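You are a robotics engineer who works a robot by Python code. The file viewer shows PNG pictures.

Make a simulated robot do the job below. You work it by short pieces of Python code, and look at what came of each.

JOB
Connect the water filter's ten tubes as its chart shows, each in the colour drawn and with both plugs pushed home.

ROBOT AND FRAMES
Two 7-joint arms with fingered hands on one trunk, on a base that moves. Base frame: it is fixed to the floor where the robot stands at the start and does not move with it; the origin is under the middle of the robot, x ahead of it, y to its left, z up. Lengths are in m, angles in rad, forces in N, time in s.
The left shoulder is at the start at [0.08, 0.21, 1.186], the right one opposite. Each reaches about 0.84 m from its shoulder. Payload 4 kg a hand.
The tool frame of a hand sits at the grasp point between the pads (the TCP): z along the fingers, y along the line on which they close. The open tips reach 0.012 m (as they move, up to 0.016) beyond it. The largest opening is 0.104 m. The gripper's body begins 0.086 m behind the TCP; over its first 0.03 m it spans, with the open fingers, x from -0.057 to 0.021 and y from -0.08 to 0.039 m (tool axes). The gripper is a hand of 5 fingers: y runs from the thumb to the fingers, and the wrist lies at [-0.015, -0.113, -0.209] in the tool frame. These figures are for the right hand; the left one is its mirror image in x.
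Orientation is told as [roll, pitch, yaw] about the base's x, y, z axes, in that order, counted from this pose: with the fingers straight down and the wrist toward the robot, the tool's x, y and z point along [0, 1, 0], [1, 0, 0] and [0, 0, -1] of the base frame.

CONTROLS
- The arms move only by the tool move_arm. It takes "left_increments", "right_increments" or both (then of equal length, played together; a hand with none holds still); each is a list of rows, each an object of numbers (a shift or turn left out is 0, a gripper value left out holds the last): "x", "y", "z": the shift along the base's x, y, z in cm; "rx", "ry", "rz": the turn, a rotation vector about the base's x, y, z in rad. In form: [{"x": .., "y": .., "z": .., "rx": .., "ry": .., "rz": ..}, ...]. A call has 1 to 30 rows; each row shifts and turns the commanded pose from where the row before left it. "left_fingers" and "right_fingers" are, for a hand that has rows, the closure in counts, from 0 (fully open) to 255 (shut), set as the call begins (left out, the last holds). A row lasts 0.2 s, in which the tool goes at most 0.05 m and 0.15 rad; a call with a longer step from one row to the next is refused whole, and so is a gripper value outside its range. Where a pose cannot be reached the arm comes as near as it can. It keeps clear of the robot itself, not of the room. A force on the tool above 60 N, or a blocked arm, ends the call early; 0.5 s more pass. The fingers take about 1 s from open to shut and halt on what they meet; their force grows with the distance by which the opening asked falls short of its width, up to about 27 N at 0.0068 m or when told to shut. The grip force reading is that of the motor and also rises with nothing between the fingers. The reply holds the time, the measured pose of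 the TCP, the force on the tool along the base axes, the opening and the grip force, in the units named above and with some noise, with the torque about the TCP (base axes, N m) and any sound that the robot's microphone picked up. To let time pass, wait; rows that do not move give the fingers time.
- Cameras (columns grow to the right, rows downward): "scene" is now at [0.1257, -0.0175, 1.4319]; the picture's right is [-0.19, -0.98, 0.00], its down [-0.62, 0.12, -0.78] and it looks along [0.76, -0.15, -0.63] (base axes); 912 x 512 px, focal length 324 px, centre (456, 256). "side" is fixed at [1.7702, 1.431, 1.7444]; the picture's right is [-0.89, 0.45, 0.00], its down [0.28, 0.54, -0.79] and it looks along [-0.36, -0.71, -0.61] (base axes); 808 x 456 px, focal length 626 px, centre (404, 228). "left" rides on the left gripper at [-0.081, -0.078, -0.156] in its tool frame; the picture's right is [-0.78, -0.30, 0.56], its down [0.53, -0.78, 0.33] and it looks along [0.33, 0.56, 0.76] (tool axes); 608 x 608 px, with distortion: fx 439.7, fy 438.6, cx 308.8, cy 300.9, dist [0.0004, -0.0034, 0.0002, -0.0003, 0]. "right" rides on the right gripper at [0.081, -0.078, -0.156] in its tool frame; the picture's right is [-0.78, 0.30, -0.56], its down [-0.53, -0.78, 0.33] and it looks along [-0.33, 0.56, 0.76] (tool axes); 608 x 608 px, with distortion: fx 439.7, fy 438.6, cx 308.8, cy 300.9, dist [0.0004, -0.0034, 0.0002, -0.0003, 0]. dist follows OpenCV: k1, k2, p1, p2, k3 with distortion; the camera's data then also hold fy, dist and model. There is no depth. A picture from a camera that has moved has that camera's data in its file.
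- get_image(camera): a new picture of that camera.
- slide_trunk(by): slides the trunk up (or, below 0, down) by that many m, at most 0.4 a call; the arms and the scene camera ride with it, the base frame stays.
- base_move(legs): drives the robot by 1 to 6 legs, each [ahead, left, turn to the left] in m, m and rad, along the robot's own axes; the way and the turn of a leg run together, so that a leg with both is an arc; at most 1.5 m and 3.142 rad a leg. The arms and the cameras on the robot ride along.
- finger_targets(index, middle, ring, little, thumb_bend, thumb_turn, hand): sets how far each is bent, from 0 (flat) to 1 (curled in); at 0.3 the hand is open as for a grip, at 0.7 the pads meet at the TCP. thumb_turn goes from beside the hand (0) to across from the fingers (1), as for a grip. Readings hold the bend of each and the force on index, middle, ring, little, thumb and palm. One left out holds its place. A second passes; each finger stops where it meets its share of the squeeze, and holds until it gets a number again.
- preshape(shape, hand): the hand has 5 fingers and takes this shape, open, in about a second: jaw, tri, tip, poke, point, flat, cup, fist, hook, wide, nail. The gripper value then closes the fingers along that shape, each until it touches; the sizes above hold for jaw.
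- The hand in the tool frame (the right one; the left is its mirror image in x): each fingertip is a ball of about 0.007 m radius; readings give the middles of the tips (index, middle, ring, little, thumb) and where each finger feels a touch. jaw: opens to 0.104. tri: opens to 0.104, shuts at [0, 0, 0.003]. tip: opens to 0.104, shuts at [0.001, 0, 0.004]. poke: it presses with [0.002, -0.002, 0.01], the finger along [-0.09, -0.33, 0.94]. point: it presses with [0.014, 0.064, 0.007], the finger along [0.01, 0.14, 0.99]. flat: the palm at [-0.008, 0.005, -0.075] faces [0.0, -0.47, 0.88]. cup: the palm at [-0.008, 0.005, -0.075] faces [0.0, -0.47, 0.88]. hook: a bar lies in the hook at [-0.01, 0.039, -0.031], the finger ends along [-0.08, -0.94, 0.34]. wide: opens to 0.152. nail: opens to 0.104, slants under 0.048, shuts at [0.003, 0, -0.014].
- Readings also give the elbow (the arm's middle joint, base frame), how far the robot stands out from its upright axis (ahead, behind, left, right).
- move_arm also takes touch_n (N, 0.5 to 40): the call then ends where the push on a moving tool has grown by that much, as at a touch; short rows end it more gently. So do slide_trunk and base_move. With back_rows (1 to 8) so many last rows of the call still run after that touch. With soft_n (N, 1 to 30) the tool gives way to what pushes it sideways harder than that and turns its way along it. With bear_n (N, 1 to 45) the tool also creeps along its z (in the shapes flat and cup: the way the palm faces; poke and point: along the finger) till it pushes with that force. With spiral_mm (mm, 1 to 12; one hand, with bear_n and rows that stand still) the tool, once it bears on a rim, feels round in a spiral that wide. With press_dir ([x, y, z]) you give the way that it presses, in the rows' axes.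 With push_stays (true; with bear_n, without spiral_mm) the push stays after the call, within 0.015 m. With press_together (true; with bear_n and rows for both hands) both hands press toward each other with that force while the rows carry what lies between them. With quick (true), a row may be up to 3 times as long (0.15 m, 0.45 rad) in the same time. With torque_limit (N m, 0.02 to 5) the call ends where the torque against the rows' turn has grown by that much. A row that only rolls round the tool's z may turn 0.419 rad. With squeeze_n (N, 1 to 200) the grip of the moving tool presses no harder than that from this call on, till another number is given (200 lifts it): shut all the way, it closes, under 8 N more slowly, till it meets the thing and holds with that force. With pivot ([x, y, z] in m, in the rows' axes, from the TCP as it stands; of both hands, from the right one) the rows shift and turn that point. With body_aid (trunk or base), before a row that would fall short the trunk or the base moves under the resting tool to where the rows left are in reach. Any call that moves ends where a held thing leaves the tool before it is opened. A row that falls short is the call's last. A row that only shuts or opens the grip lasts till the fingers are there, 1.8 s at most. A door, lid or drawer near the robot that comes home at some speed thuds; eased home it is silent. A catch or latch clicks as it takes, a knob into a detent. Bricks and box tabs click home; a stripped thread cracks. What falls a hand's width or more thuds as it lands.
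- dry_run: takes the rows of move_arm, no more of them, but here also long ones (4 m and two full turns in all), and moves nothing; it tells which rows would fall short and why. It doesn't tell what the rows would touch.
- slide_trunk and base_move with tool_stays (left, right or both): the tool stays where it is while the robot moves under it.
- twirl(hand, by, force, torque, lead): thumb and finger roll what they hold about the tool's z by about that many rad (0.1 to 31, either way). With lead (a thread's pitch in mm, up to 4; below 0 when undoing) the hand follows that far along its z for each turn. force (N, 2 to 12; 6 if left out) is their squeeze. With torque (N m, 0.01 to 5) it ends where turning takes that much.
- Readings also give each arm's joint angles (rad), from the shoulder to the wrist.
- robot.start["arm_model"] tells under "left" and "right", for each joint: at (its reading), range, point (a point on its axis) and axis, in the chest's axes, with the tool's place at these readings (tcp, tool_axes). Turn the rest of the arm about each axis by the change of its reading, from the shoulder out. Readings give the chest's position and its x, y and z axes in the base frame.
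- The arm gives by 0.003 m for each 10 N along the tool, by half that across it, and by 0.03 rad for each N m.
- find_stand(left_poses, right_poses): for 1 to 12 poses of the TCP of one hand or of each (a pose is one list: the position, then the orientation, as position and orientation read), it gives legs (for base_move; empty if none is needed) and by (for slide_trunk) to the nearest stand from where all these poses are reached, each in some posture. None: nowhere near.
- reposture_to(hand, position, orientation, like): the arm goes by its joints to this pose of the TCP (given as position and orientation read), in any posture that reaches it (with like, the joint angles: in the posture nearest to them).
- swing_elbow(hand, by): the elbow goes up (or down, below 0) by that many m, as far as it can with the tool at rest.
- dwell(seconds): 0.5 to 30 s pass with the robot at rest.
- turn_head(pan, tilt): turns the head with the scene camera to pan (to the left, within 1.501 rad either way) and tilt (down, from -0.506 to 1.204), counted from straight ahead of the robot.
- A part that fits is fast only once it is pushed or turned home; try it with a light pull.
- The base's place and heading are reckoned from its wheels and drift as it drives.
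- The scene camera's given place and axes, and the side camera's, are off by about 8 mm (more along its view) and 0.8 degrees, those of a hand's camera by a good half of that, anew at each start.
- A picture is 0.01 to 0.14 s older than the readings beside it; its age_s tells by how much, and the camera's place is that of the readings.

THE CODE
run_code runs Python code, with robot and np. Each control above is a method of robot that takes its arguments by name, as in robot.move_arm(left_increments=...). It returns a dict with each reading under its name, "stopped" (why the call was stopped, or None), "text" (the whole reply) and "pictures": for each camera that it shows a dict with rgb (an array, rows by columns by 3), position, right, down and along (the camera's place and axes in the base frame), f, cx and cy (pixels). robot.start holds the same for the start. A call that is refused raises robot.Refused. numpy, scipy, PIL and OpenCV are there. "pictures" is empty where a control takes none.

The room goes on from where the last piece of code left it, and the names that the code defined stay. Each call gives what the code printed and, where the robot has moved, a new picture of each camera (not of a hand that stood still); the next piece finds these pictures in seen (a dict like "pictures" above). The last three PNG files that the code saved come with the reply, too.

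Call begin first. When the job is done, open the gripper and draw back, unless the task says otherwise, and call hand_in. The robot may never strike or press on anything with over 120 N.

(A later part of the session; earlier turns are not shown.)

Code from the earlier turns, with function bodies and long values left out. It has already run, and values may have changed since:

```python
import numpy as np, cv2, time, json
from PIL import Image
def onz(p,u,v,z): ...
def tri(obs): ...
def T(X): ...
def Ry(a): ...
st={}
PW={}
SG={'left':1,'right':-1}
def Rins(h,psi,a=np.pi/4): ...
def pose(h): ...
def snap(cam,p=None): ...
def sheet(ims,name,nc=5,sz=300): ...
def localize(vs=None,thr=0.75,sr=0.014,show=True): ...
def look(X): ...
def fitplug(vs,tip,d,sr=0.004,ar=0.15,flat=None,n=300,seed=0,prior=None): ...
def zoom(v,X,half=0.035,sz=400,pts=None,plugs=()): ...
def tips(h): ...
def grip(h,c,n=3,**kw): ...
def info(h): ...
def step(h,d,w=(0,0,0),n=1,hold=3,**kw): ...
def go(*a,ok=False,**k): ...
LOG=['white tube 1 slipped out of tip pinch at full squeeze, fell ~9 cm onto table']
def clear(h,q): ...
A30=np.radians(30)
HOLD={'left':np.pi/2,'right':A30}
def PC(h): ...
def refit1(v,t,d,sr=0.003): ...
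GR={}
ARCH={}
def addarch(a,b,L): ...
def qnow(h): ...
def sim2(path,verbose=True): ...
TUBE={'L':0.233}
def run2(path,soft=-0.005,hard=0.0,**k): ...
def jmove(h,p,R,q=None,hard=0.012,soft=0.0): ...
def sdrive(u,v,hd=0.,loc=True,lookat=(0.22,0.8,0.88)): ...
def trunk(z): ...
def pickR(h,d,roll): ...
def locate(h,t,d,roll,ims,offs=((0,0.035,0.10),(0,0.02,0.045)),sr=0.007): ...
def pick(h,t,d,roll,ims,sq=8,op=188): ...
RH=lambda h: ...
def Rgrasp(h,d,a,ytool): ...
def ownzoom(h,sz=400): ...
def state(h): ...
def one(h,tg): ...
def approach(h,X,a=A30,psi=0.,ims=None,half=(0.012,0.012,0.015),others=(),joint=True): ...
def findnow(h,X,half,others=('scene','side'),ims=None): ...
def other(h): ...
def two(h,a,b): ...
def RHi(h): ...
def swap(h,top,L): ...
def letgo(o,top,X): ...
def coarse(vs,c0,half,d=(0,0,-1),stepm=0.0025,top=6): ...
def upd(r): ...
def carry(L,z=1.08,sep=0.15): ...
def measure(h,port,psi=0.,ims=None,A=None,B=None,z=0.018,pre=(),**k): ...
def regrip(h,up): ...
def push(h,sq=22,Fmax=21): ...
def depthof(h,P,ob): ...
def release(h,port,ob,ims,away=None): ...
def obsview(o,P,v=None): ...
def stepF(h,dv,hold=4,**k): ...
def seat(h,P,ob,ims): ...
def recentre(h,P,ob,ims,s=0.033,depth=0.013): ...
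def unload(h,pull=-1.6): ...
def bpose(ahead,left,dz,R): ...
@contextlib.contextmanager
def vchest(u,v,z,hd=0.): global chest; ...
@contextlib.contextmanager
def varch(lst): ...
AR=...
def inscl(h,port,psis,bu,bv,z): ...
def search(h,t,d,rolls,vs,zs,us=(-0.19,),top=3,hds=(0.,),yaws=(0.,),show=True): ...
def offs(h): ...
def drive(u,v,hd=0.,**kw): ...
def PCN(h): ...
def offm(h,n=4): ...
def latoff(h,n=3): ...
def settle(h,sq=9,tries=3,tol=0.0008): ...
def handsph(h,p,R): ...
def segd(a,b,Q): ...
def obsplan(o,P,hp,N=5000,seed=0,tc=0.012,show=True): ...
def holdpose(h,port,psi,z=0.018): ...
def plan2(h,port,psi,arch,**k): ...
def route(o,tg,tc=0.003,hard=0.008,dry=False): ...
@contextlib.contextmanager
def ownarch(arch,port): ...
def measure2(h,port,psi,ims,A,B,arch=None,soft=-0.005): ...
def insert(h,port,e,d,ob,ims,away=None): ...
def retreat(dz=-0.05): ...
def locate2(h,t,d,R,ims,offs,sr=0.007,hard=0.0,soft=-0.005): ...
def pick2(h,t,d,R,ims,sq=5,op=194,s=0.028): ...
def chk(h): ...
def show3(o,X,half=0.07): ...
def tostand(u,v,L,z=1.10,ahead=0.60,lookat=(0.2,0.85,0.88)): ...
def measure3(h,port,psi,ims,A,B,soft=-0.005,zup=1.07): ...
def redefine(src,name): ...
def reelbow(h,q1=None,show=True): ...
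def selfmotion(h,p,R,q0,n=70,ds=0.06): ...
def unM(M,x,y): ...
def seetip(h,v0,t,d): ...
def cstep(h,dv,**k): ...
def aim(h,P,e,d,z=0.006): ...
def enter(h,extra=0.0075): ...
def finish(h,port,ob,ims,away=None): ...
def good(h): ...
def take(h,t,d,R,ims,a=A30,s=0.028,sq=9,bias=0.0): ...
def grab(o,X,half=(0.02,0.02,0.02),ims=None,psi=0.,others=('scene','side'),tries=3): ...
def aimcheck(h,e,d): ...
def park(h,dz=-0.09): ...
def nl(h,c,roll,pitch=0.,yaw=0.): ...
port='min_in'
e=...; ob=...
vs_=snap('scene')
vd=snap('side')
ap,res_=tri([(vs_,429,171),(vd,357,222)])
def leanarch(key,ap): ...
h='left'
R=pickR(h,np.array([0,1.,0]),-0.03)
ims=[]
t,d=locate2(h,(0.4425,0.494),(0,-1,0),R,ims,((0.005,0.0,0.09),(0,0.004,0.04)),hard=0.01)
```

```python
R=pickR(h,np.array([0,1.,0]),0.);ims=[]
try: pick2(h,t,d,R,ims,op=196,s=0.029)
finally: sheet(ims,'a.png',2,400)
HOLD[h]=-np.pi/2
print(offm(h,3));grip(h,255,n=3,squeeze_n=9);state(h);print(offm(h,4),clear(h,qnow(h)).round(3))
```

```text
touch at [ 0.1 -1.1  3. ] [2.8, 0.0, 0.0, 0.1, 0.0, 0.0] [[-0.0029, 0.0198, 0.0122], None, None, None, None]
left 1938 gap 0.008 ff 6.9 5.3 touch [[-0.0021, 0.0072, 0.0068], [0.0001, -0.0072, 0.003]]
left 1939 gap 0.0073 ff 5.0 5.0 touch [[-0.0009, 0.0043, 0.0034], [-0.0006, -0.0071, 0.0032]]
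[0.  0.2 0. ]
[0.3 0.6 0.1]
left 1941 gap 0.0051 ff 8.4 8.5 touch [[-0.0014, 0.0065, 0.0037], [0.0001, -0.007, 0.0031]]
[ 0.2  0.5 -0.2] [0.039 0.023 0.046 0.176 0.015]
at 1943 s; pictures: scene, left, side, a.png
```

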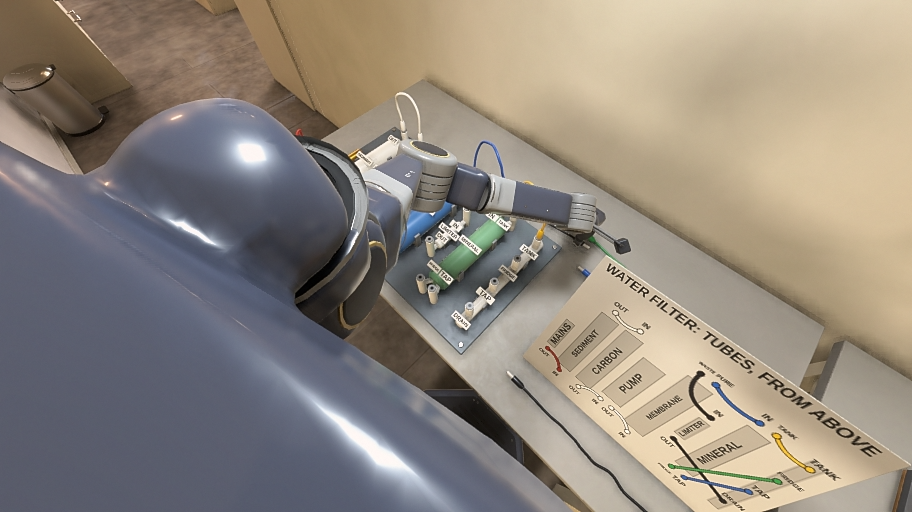

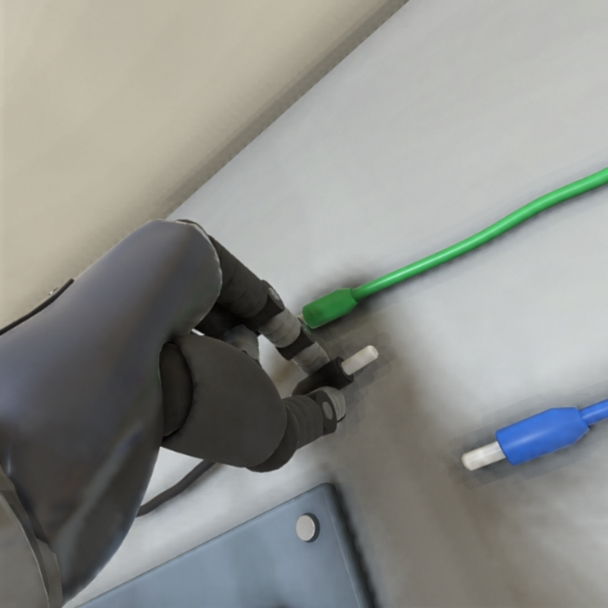

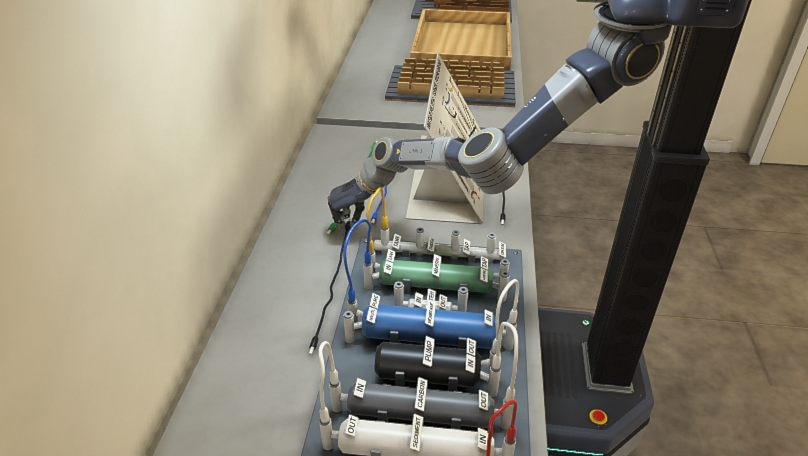

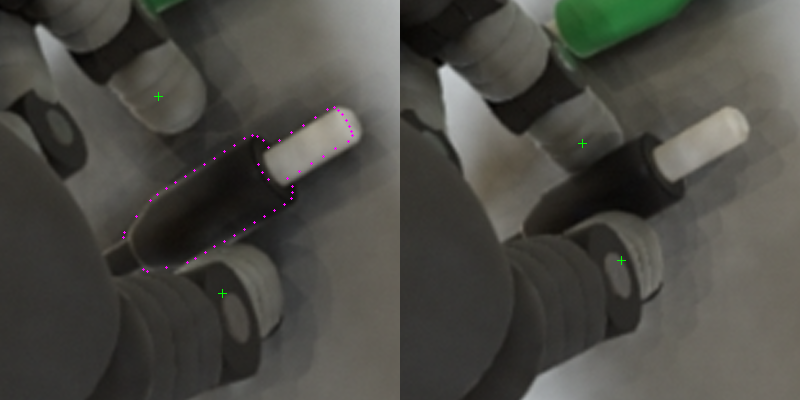

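```python
TUBE['L']=0.32
for p_ in(nl(h,(0.47,0.52,0.94),0.05,0.05),nl(h,(0.49,0.55,1.05),0.4,0.1)): run2([p_],ds=0.02,dr=0.08,hard=0.02);chk(h)
trunk(1.44);chk(h)
for p_ in(nl(h,(0.49,0.60,1.27),0.75,0.2),nl(h,(0.48,0.60,1.35),0.85,0.3)): run2([p_],ds=0.02,dr=0.08,hard=0.03);chk(h)
print(qnow(h).round(2))
```

```text
left 1945 gap 0.005 f 8.4 off [-0.6  0.5  0. ]
left 1948 gap 0.0051 f 8.3 off [-0.4  0.7  0.6]
left 1950 gap 0.0051 f 8.3 off [0.3 0.2 0.2]
left 1953 gap 0.0051 f 8.3 off [-0.3  0.2  0.1]
left 1955 gap 0.0051 f 8.2 off [0.1 0.2 0.2]
[ 0.95  1.23 -1.07  1.3   1.74 -0.84  0.2 ]
at 1955 s; pictures: scene, right, left, side
```

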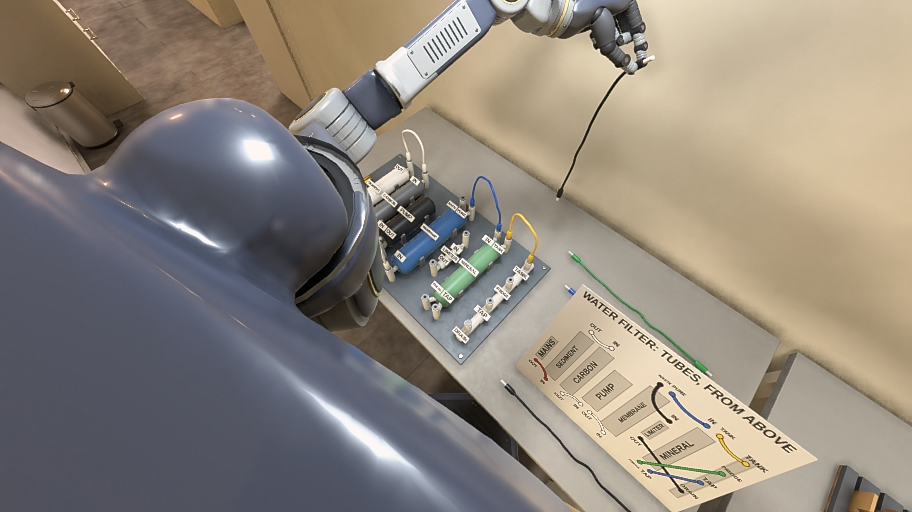

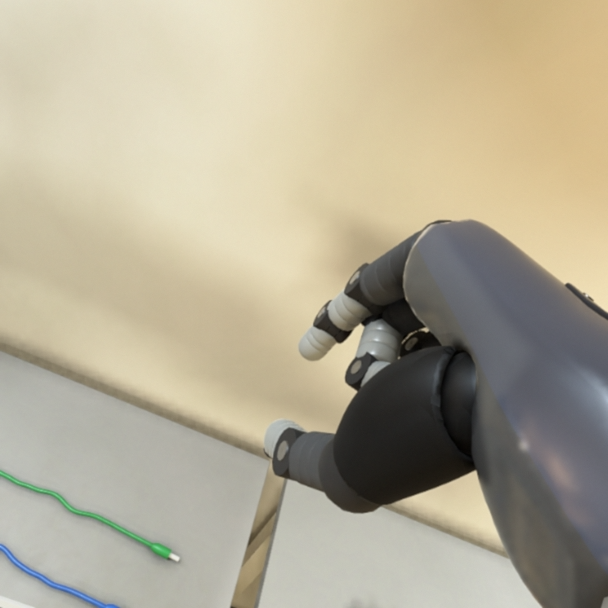

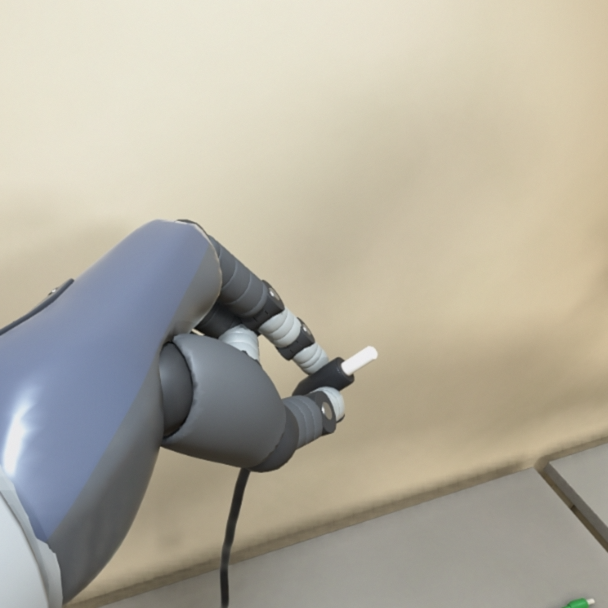

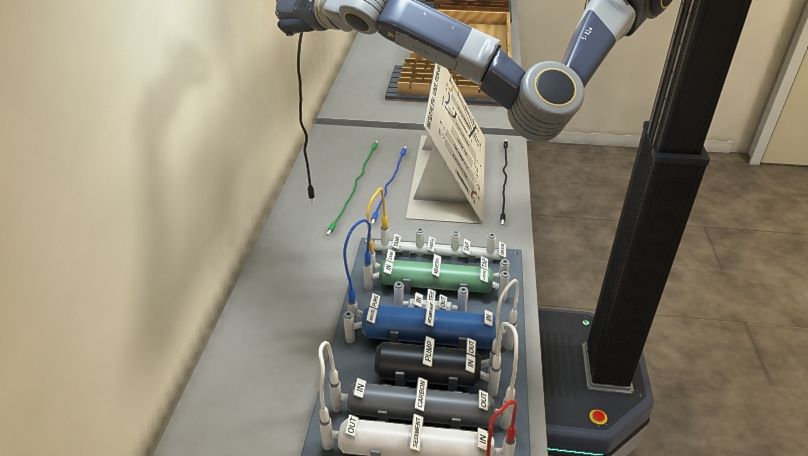

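```python
T_,res_=tri([(snap('scene'),558,199),(snap('side'),313,204)]);c=pose(h)[0];rel=T_-c;print(rel.round(3),res_)
trunk(1.462)
run2([nl(h,(0.47,0.58,1.085-rel[2]),0.85,0.35)],ds=0.02);chk(h)
sdrive(-0.30,0.78,0,lookat=(0.25,0.8,0.95));chk(h);print(pose(h)[0])
X=np.array([0.25,0.83,1.0]);top=X-rel
run2([nl(h,np.r_[top[:2],pose(h)[0][2]],0.85,0.35),nl(h,top,0.85,0.3)],ds=0.02);chk(h);print(qnow(h).round(2))
o='right';grip(o,165,n=1)
jmove(o,X+[-0.035,-0.09,0.05],Rins(o,0,A30));chk(h);look(X);upd(robot.dwell(seconds=3))
vs=show3(o,X)
```

```text
[ 0.014  0.033 -0.384] [0.0035, 0.0035]
left 1958 gap 0.0051 f 8.0 off [-0.2  0.6  0.5]
loc 7 [-0.0009 -0.0021  0.0016] med px 0.08 out 0
base [-0.2986  0.7711 -0.0004] chest z 1.463
left 1963 gap 0.0051 f 8.0 off [-0.2  0.5  0.4]
[0.3454 0.9674 1.4717]
left 1968 gap 0.005 f 7.6 off [0.4 0.1 1.2]
[ 0.9   1.32 -1.35  1.96  0.92 -0.7   1.35]
!! 1971.0 heard: thud, thud
Traceback (most recent call last):
  File "code178", line 8, in <module>
    jmove(o,X+[-0.035,-0.09,0.05],Rins(o,0,A30));chk(h);look(X);upd(robot.dwell(seconds=3))
    ~~~~~^^^^^^^^^^^^^^^^^^^^^^^^^^^^^^^^^^^^^^^
  File "code59", line 29, in jmove
    if r['stopped']: raise Halt(r['stopped'])
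                     ^^^^^^^^^^^^^^^^^^^^^^^^
Halt: stopped (left hand): the held thing left the tool; the commanded pose is now the measured one
at 1971 s; pictures: scene, right, left, side
```

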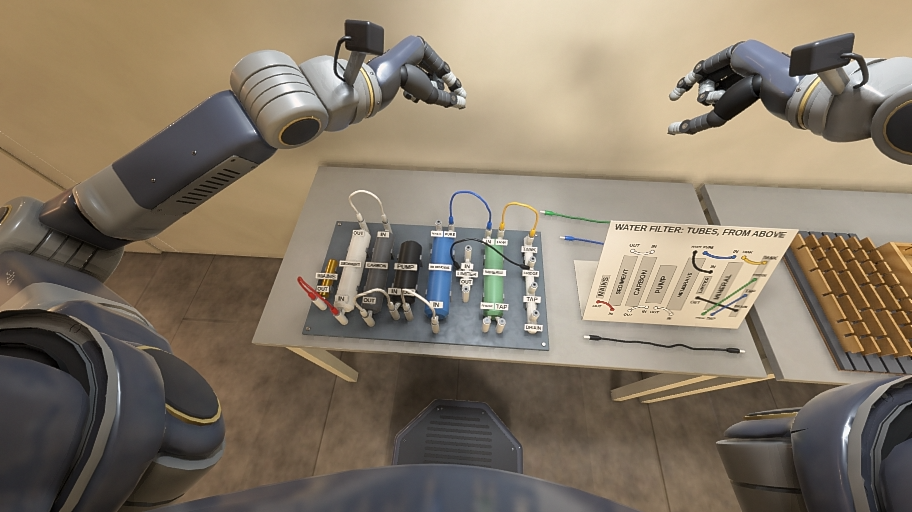

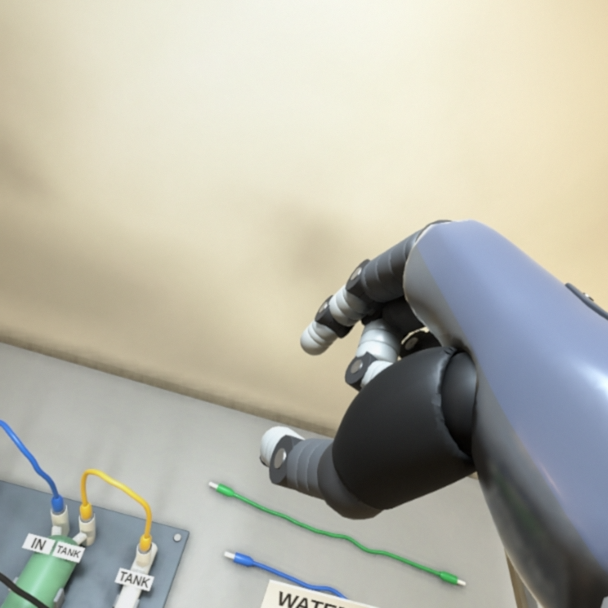

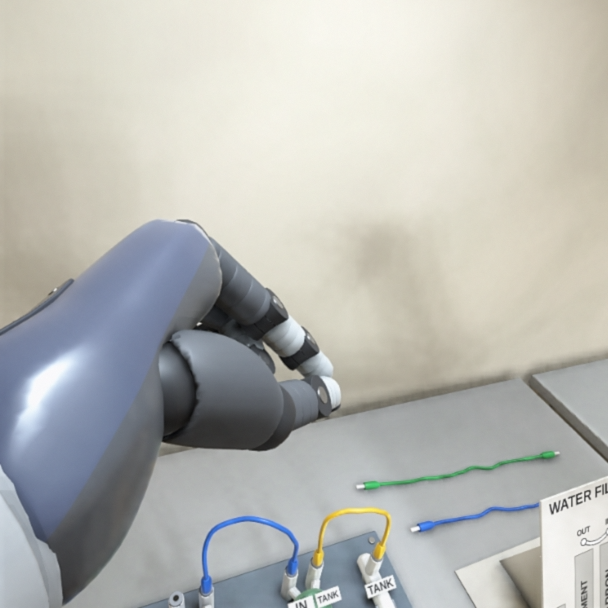

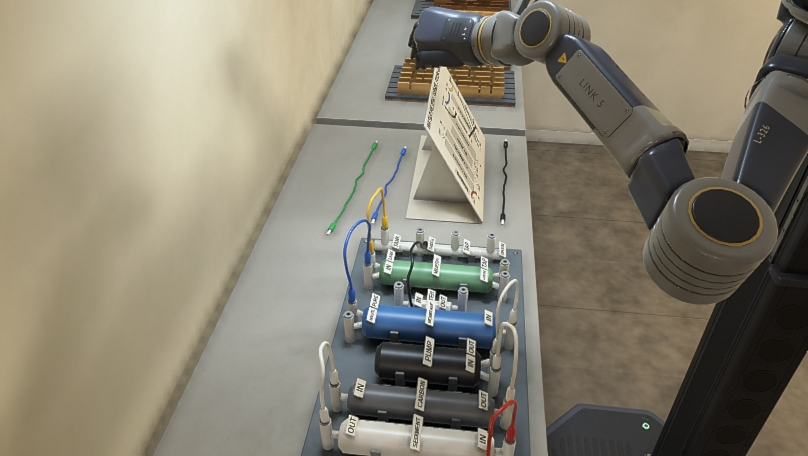

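```python
LOG.append('1971 s: black tube crept out of a tip pinch while hanging and fell onto the filter (lower plug ~15 cm, upper ~50 cm)');HOLD[h]=None
grip(h,180,n=2)
trunk(1.39)
jmove('left',np.array([0.20,0.86,1.08]),Rins('left',0,0.3));vl=snap('left')
jmove('right',np.array([0.22,0.60,1.10]),Rins('right',-0.3,0.1));vr=snap('right')
look((0.22,0.72,0.86));vs_=snap('scene')
Image.fromarray(np.hstack([vl['rgb'],vr['rgb']])).resize((1824,912),Image.BICUBIC).save('a.png')
```

```text
at 1979 s; pictures: scene, right, left, side, a.png
```

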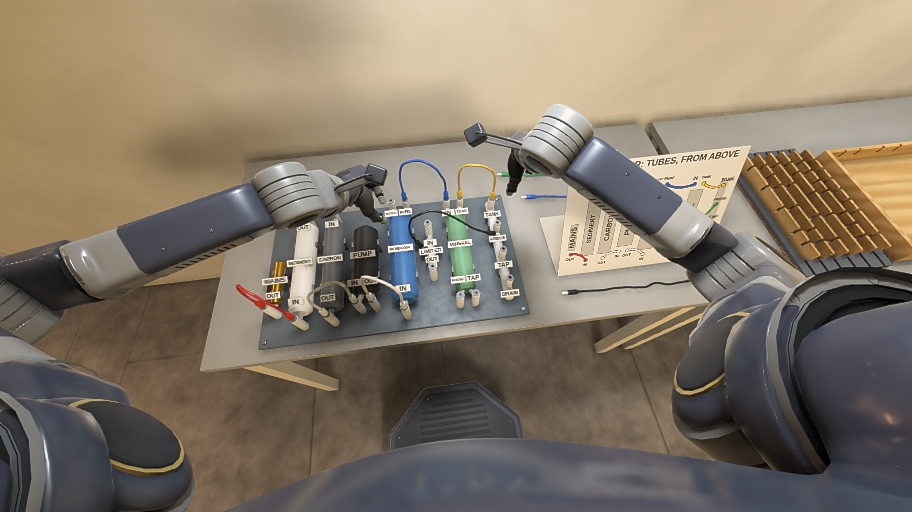

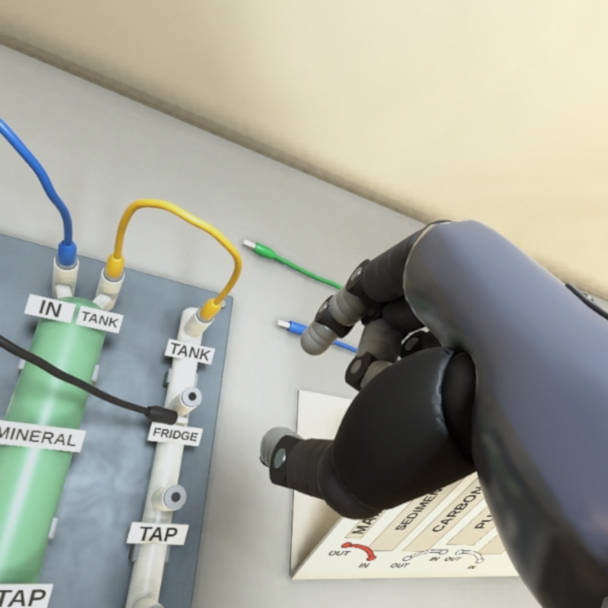

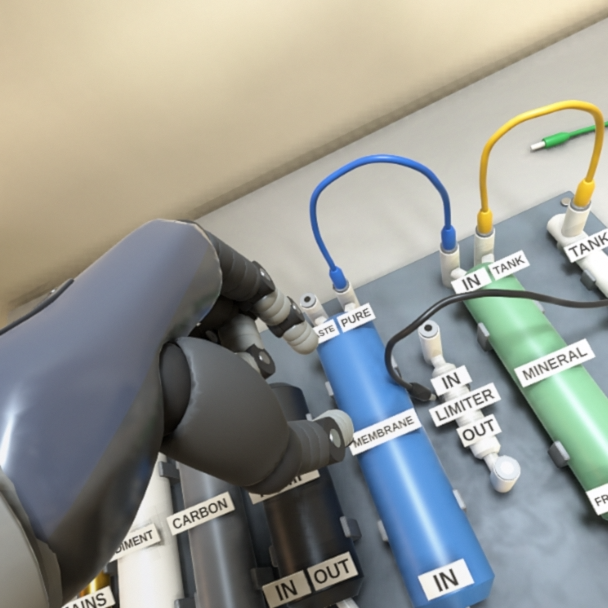

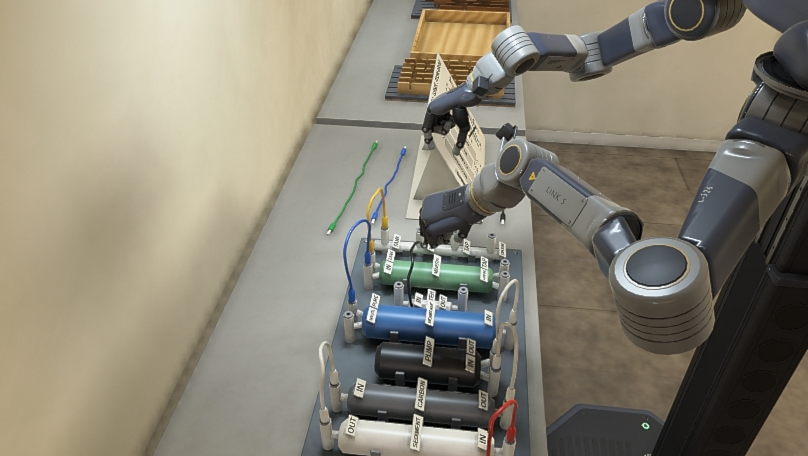

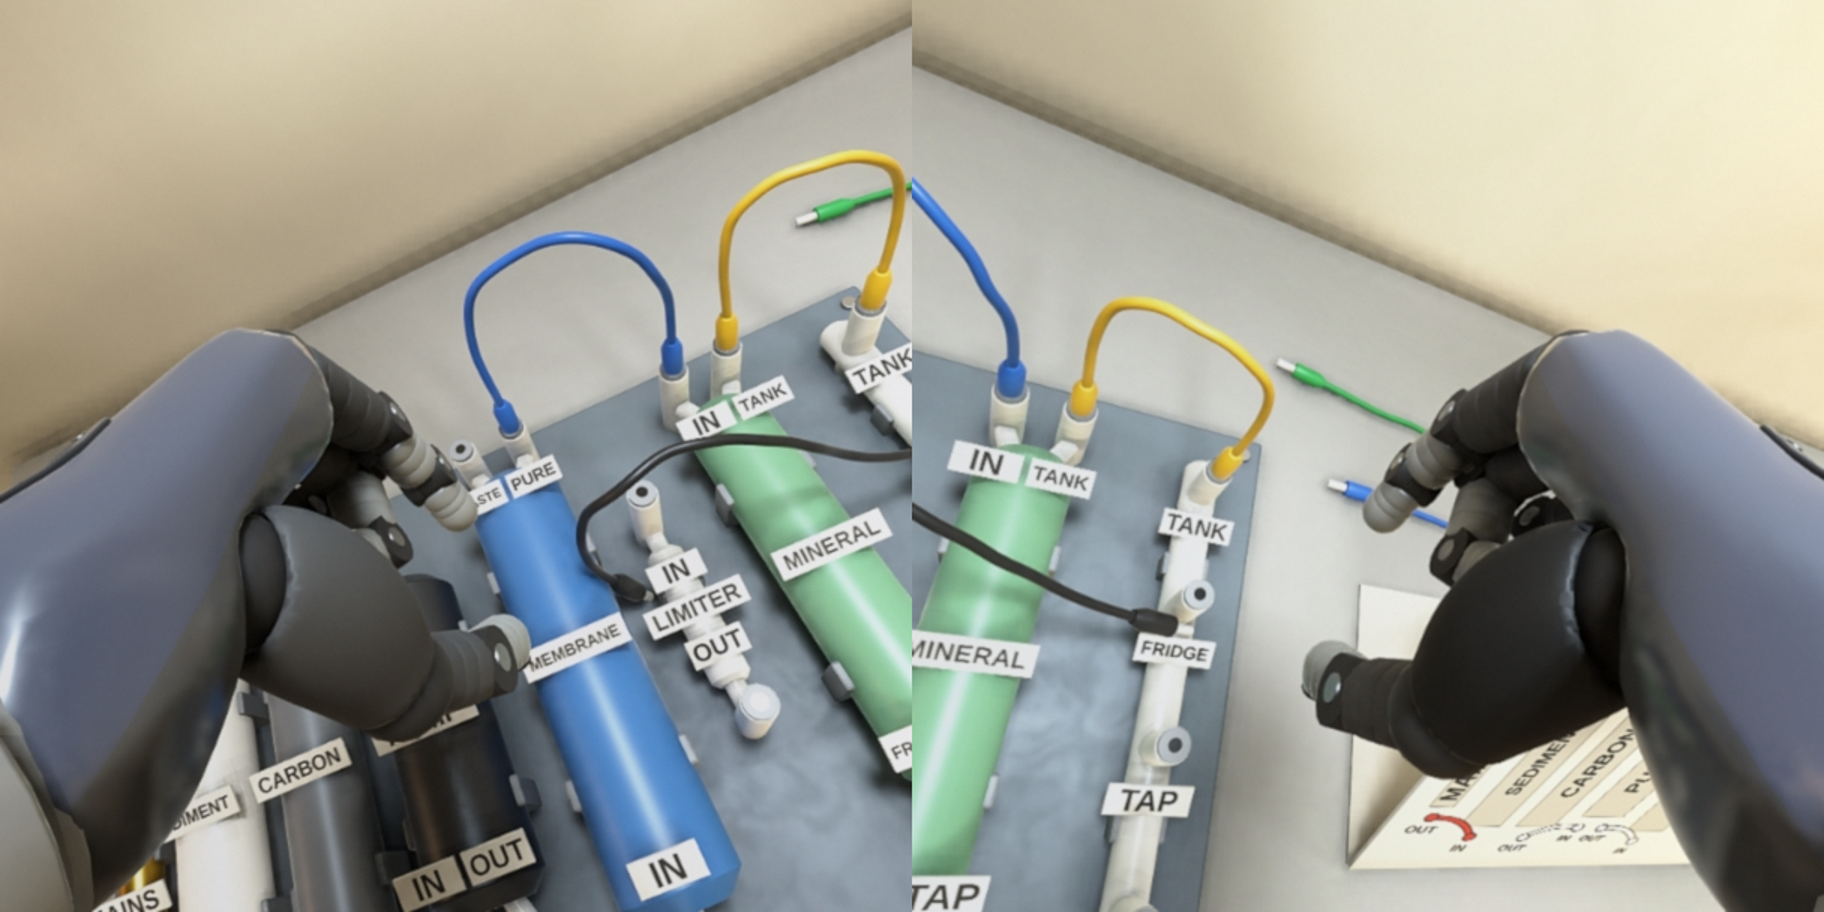

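```python
h='right';park('left',-0.05)
X0=onz(vr,163,415,0.85);print(X0)
pv=[vr]
for p_,R_ in(((0.235,0.60,0.97),Rins(h,-0.1,0.0)),((0.26,0.60,0.955),Rins(h,-0.1,-0.35)),((0.215,0.605,0.93),Ry(-0.25)@Rins(h,-0.1,-0.15))):
    run2([one(h,(p_,R_))],hold=2,hard=0.015);pv.append(snap(h))
ims=[zoom(v,X0,half=0.04) for v in pv];sheet(ims,'a.png',4,400)
```

```text
posture differs left [ 1.532  1.44  -1.07   2.073  1.445 -1.066  0.595] [ 1.11  1.02 -0.57  2.06  1.13 -1.62  0.43]
[0.2516 0.6086 0.85  ]
at 1989 s; pictures: scene, right, left, side, a.png
```

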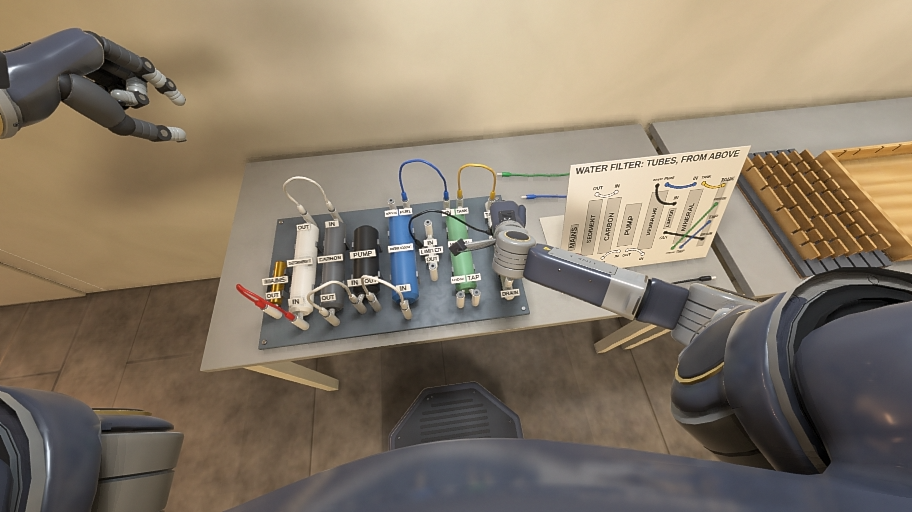

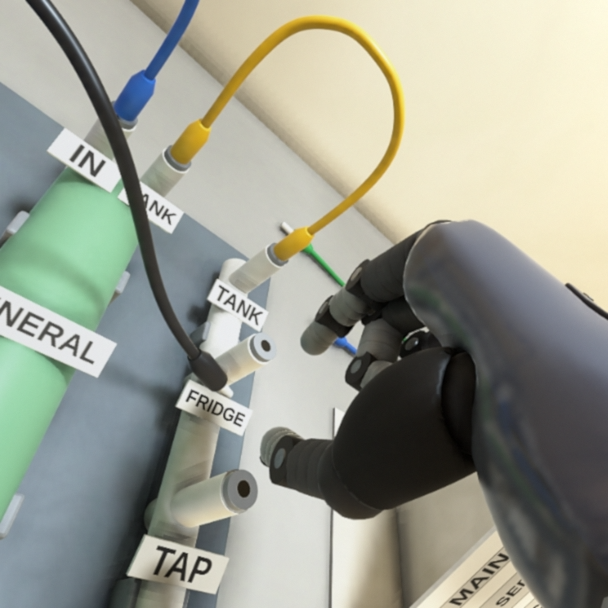

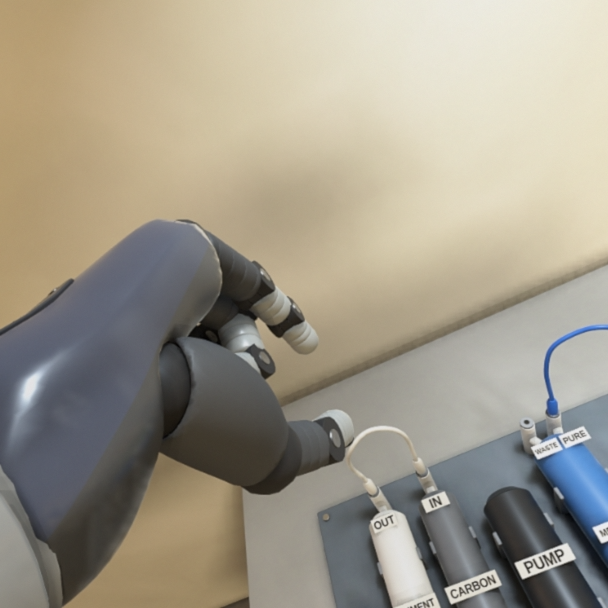

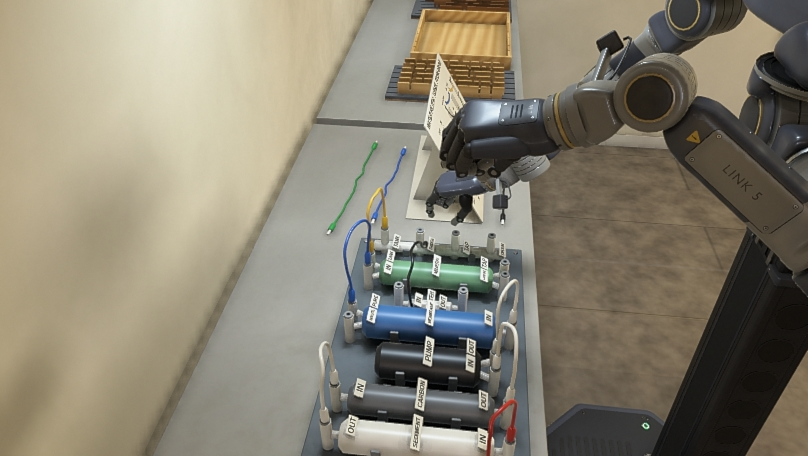

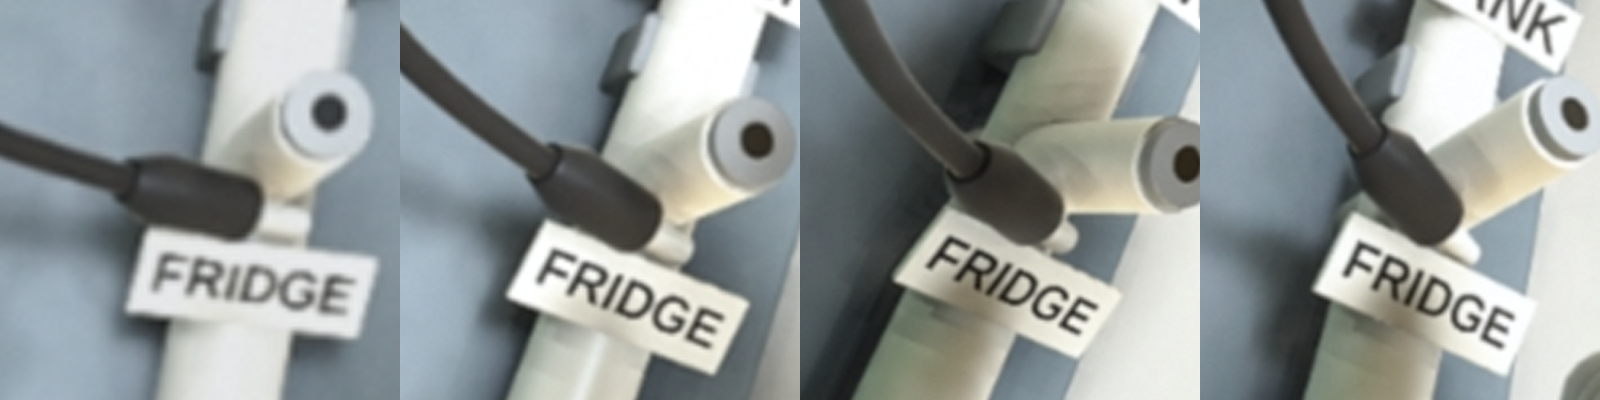

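```python
tipx=[(305,226),(288,243),(268,237),(268,252)];rearx=[(125,178),(143,163),(168,160),(168,143)]
Tt,r1=tri([(v,*unM(v['_M'],*p)) for v,p in zip(pv,tipx)]);Tr,r2=tri([(v,*unM(v['_M'],*p)) for v,p in zip(pv,rearx)])
d=(Tt-Tr)/np.linalg.norm(Tt-Tr);print(Tt,r1,Tr,r2,d,np.linalg.norm(Tt-Tr))
t,d,s=fitplug(pv[1:],Tr+0.046*d,d,sr=0.003,ar=0.15,n=600);print(t,d,s,t-0.028*d,PW['fridge'])
sheet([zoom(v,t-0.022*d,plugs=[(t,d)]) for v in pv],'a.png',4,400)
```

```text
[0.2523 0.5858 0.8428] [0.0014, 0.0003, 0.0007, 0.0006] [0.2512 0.6251 0.8625] [0.0004, 0.0009, 0.0011, 0.0005] [ 0.0253 -0.8937 -0.4479] 0.04404287663054825
[0.2528 0.5857 0.8413] [ 0.0446 -0.8713 -0.4888] 0.37020672725700826 [0.2516 0.6101 0.855 ] [0.266  0.594  0.8832]
at 1989 s; pictures: a.png
```

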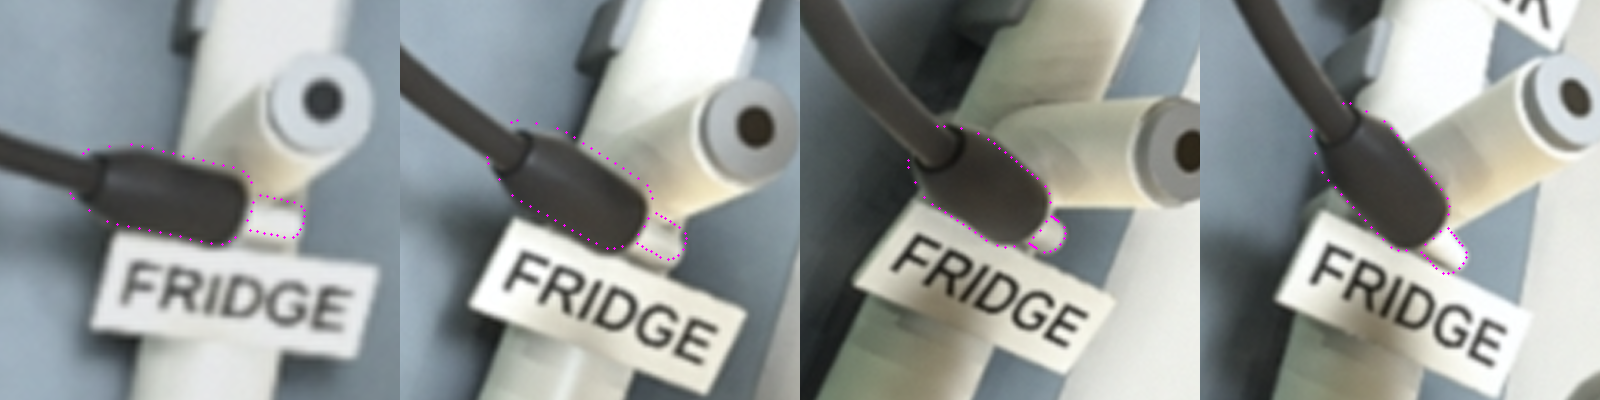

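```python
lab,r_=tri([(v,*unM(v['_M'],*p)) for v,p in zip(pv,[(112,233),(113,219),(118,196),(117,211)])]);print('label corner',lab,r_)
a_=0.6;Rg=Rgrasp(h,d,a_,(1,0.08,0));s_=0.0335;G=t-s_*d;back=-Rg[:,2]
p,R=pose(h);run2([one(h,(p+[0,0,0.04],R))])
drive(-0.30,0.84,0,tool_stays='right');look((0.22,0.72,0.86));localize()
path=[one(h,(G+0.08*back+[0,0,0.02]-Rg@PC(h),Rg)),one(h,(G+0.035*back-Rg@PC(h),Rg))]
sim2(path+[one(h,(G-Rg@PC(h),Rg))]);run2(path[:1],ds=0.02);reelbow(h);run2(path[1:],ds=0.015,hard=-0.012,hold=2);grip(h,196,n=3)
v=snap(h);t,d,s=refit1(v,t,d);print(t,d,s)
sheet([zoom(v,t-0.03*d,plugs=[(t,d)],pts=tips(h)[[0,4]],half=0.045)],'a.png',1,500)
```

```text
label corner [0.2456 0.6172 0.8475] [0.0007, 0.0013, 0.0017, 0.0001]
loc 8 [-0.0008 -0.0003  0.0006] med px 0.09 out 1
ik 0.0000 arms 0.378 tab/filt/chart/wall/tubes [0.157 0.071 0.132 0.369 0.06 ] span 0.000
ik 0.0000 arms 0.400 tab/filt/chart/wall/tubes [0.097 0.011 0.149 0.368 0.057] span 0.000
ik 0.0000 arms 0.417 tab/filt/chart/wall/tubes [ 0.066 -0.02   0.139  0.368  0.052] span 0.000
reelbow right [ 0.6   0.93 -1.75  1.39  0.16 -1.28  0.94] -> [ 0.6   0.93 -1.75  1.39  0.16 -1.28  0.94]
[0.2546 0.5866 0.8406] [ 0.0919 -0.8567 -0.5075] 0.36261743998957896
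at 1998 s; pictures: scene, right, left, side, a.png
```

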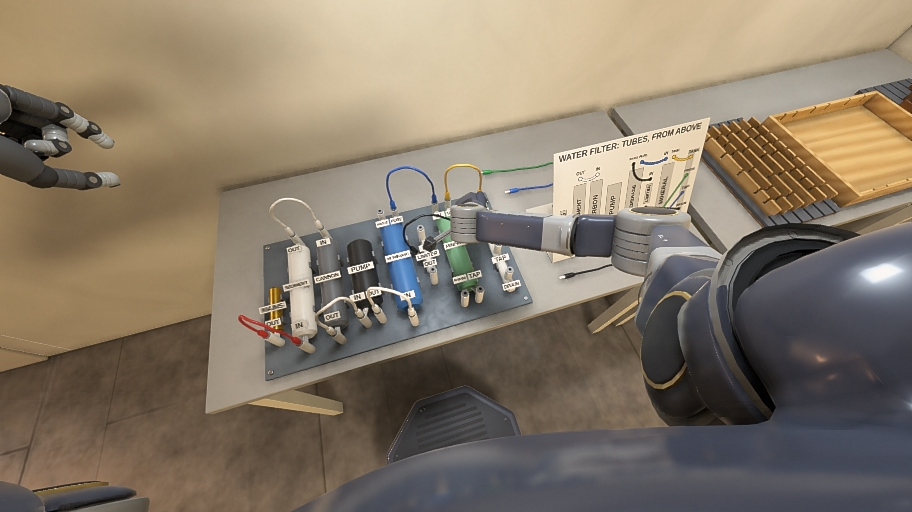

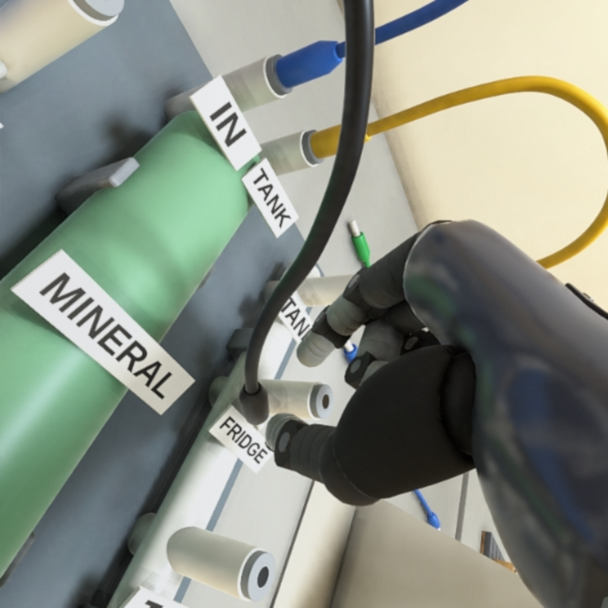

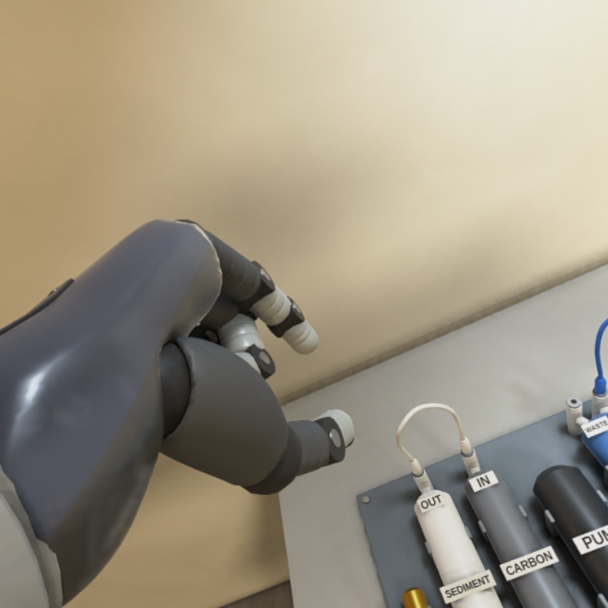

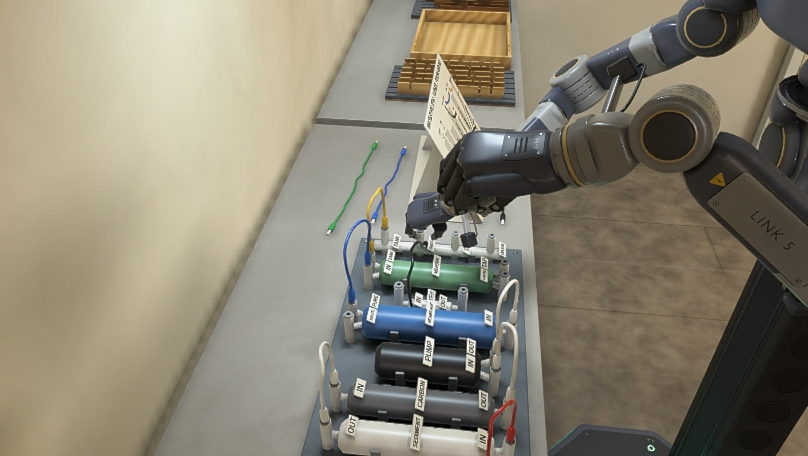

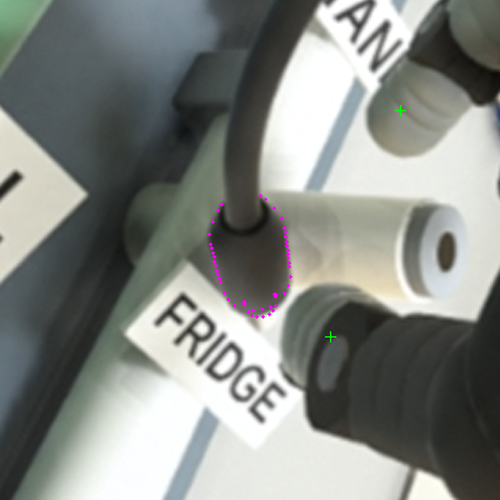

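```python
ims=[];G=t-s_*d;lt=Rg@np.array([-SG[h]*np.cos(a_),0,np.sin(a_)])
r=go(right=(G+0.008*back-Rg@PC(h),Rg),ds=0.004,hold=2,touch_n=3);info(h)
for i in range(4):
    v=snap(h);t,d,sc_=refit1(v,t,d);p,Rc=pose(h);e=t-s_*d+0.0005*lt-p-Rc@PC(h);print((e*1000).round(1),round(e@lt*1000,1),round(sc_,2),st[h+'_finger forces'])
    if np.linalg.norm(e)<0.002 and abs(e@lt)<0.0008 or max(st[h+'_finger forces'])>1.0: break
    step(h,e*0.85,n=2,hold=2,touch_n=3)
ims.append(zoom(v,t-0.03*d,plugs=[(t,d)],pts=tips(h)[[0,4]]))
if max(st[h+'_finger forces'])<1.0:
    grip(h,255,n=5,squeeze_n=4);state(h);HOLD[h]=a_;p,R=pose(h);GR[h]=(PC(h)+s_*(R.T@d),R.T@d);latoff(h)
    ims.append(zoom(snap(h),t-0.03*d,plugs=[(t,d)],pts=tips(h)[[0,4]]))
sheet(ims,'a.png',2,400)
```

```text
right p [0.2521 0.6226 0.8674] F [-0.2 -0.5  0.1] gap 0.0237 grip 0.1 ff [0.0, 0.0, 0.0, 0.0, 0.0, 0.0] tips [0.0008, 0.0194, 0.0043] [-0.0004, -0.0203, 0.0028]
[ 2.  -5.4 -6.6] 3.0 0.34 [0.0, 0.0, 0.0, 0.0, 0.0, 0.0]
[-2.2  0.5 -1.9] 2.0 0.37 [0.0, 0.1, 0.0, 0.0, 0.1, 0.0]
[-0.1  0.4 -2.6] 2.5 0.4 [0.0, 0.0, 0.0, 0.0, 0.0, 0.1]
[ 0.4 -0.5  1.6] -1.7 0.39 [0.0, 0.0, 0.1, 0.1, 0.0, 0.0]
right 2005 gap 0.0076 ff 4.2 4.7 touch [[0.0002, 0.0073, 0.0034], [0.0012, -0.0055, 0.005]]
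  lat by tips 0.2 by pc 0.3 gap 0.0076 4.2
at 2006 s; pictures: scene, right, side, a.png
```

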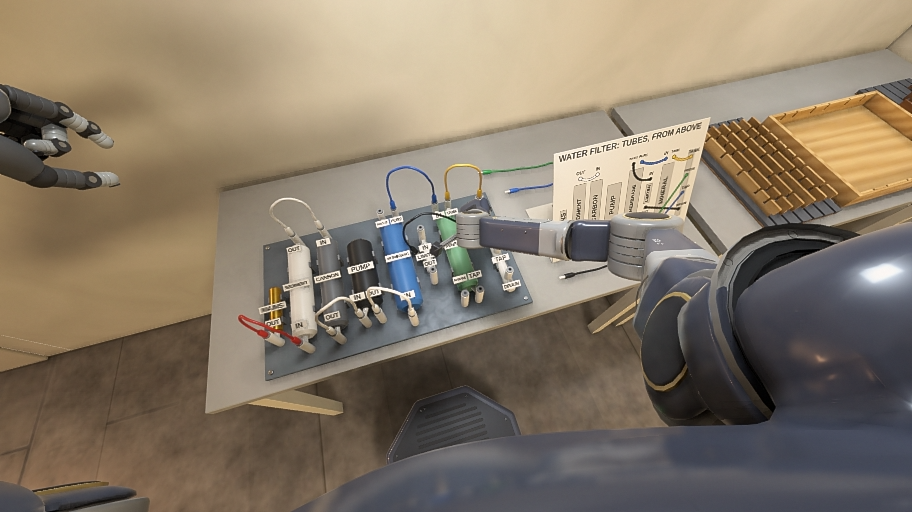

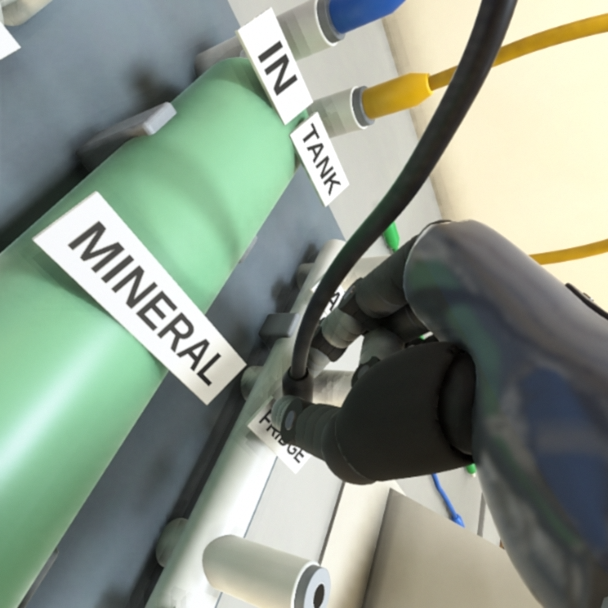

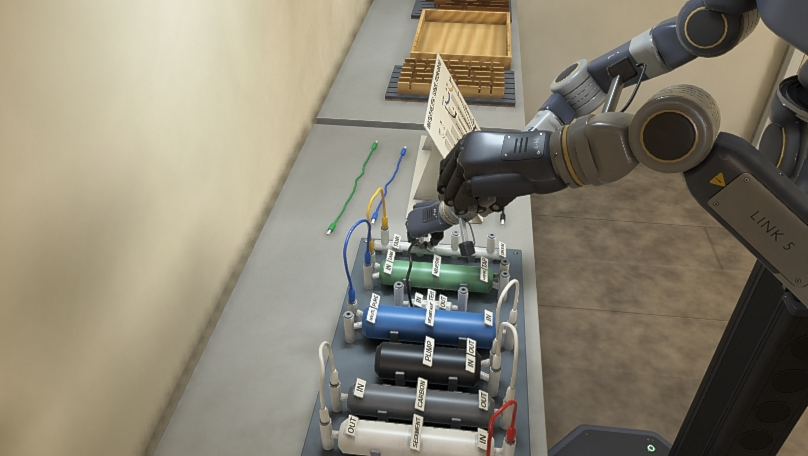

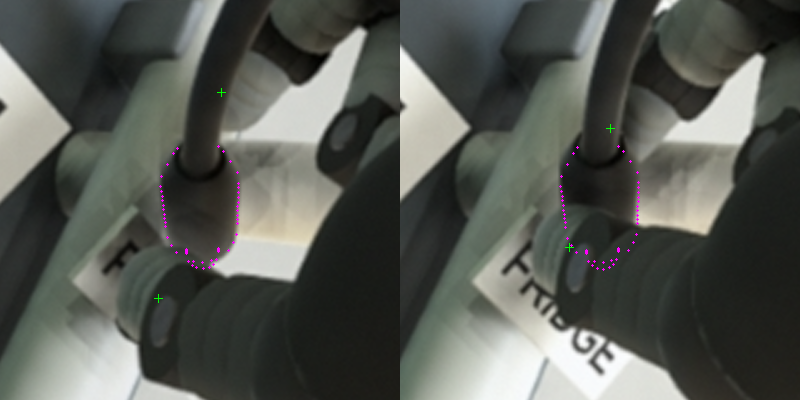

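```python
grip(h,255,n=3,squeeze_n=8);state(h)
step(h,(-0.003,0.018,0.03),n=4,touch_n=4);info(h)
for i in range(3): upd(robot.dwell(seconds=2));latoff(h)
good(h)
r=go(right=((0.245,0.67,1.0),RHi(h)),ds=0.012,touch_n=3);info(h);chk(h)
sheet([ownzoom(h)],'a.png',1,400)
```

```text
right 2007 gap 0.0069 ff 8.1 8.7 touch [[0.0003, 0.0074, 0.0026], [0.0013, -0.006, 0.0041]]
right p [0.2483 0.6335 0.89  ] F [-0.4 -0.4 -0.1] gap 0.0073 grip 7.7 ff [8.3, 0.0, 0.0, 0.0, 8.3, 0.1] tips [0.0006, 0.0116, 0.0041] [0.001, -0.0108, 0.003]
  lat by tips -0.4 by pc -0.2 gap 0.0073 7.8
  lat by tips 0.1 by pc 0.4 gap 0.0073 8.0
  lat by tips -0.6 by pc -0.3 gap 0.0073 8.0
  lat by tips -0.8 by pc -0.5 gap 0.0073 7.9
right p [0.2468 0.6707 0.9997] F [-0.  -0.1 -0.3] gap 0.0074 grip 7.3 ff [7.9, 0.0, 0.0, 0.1, 8.0, 0.1] tips [0.0018, 0.0112, 0.0041] [0.001, -0.0108, 0.003]
right 2024 gap 0.0074 f 7.9 off [-1.   0.6 -0.2]
at 2024 s; pictures: scene, right, side, a.png
```

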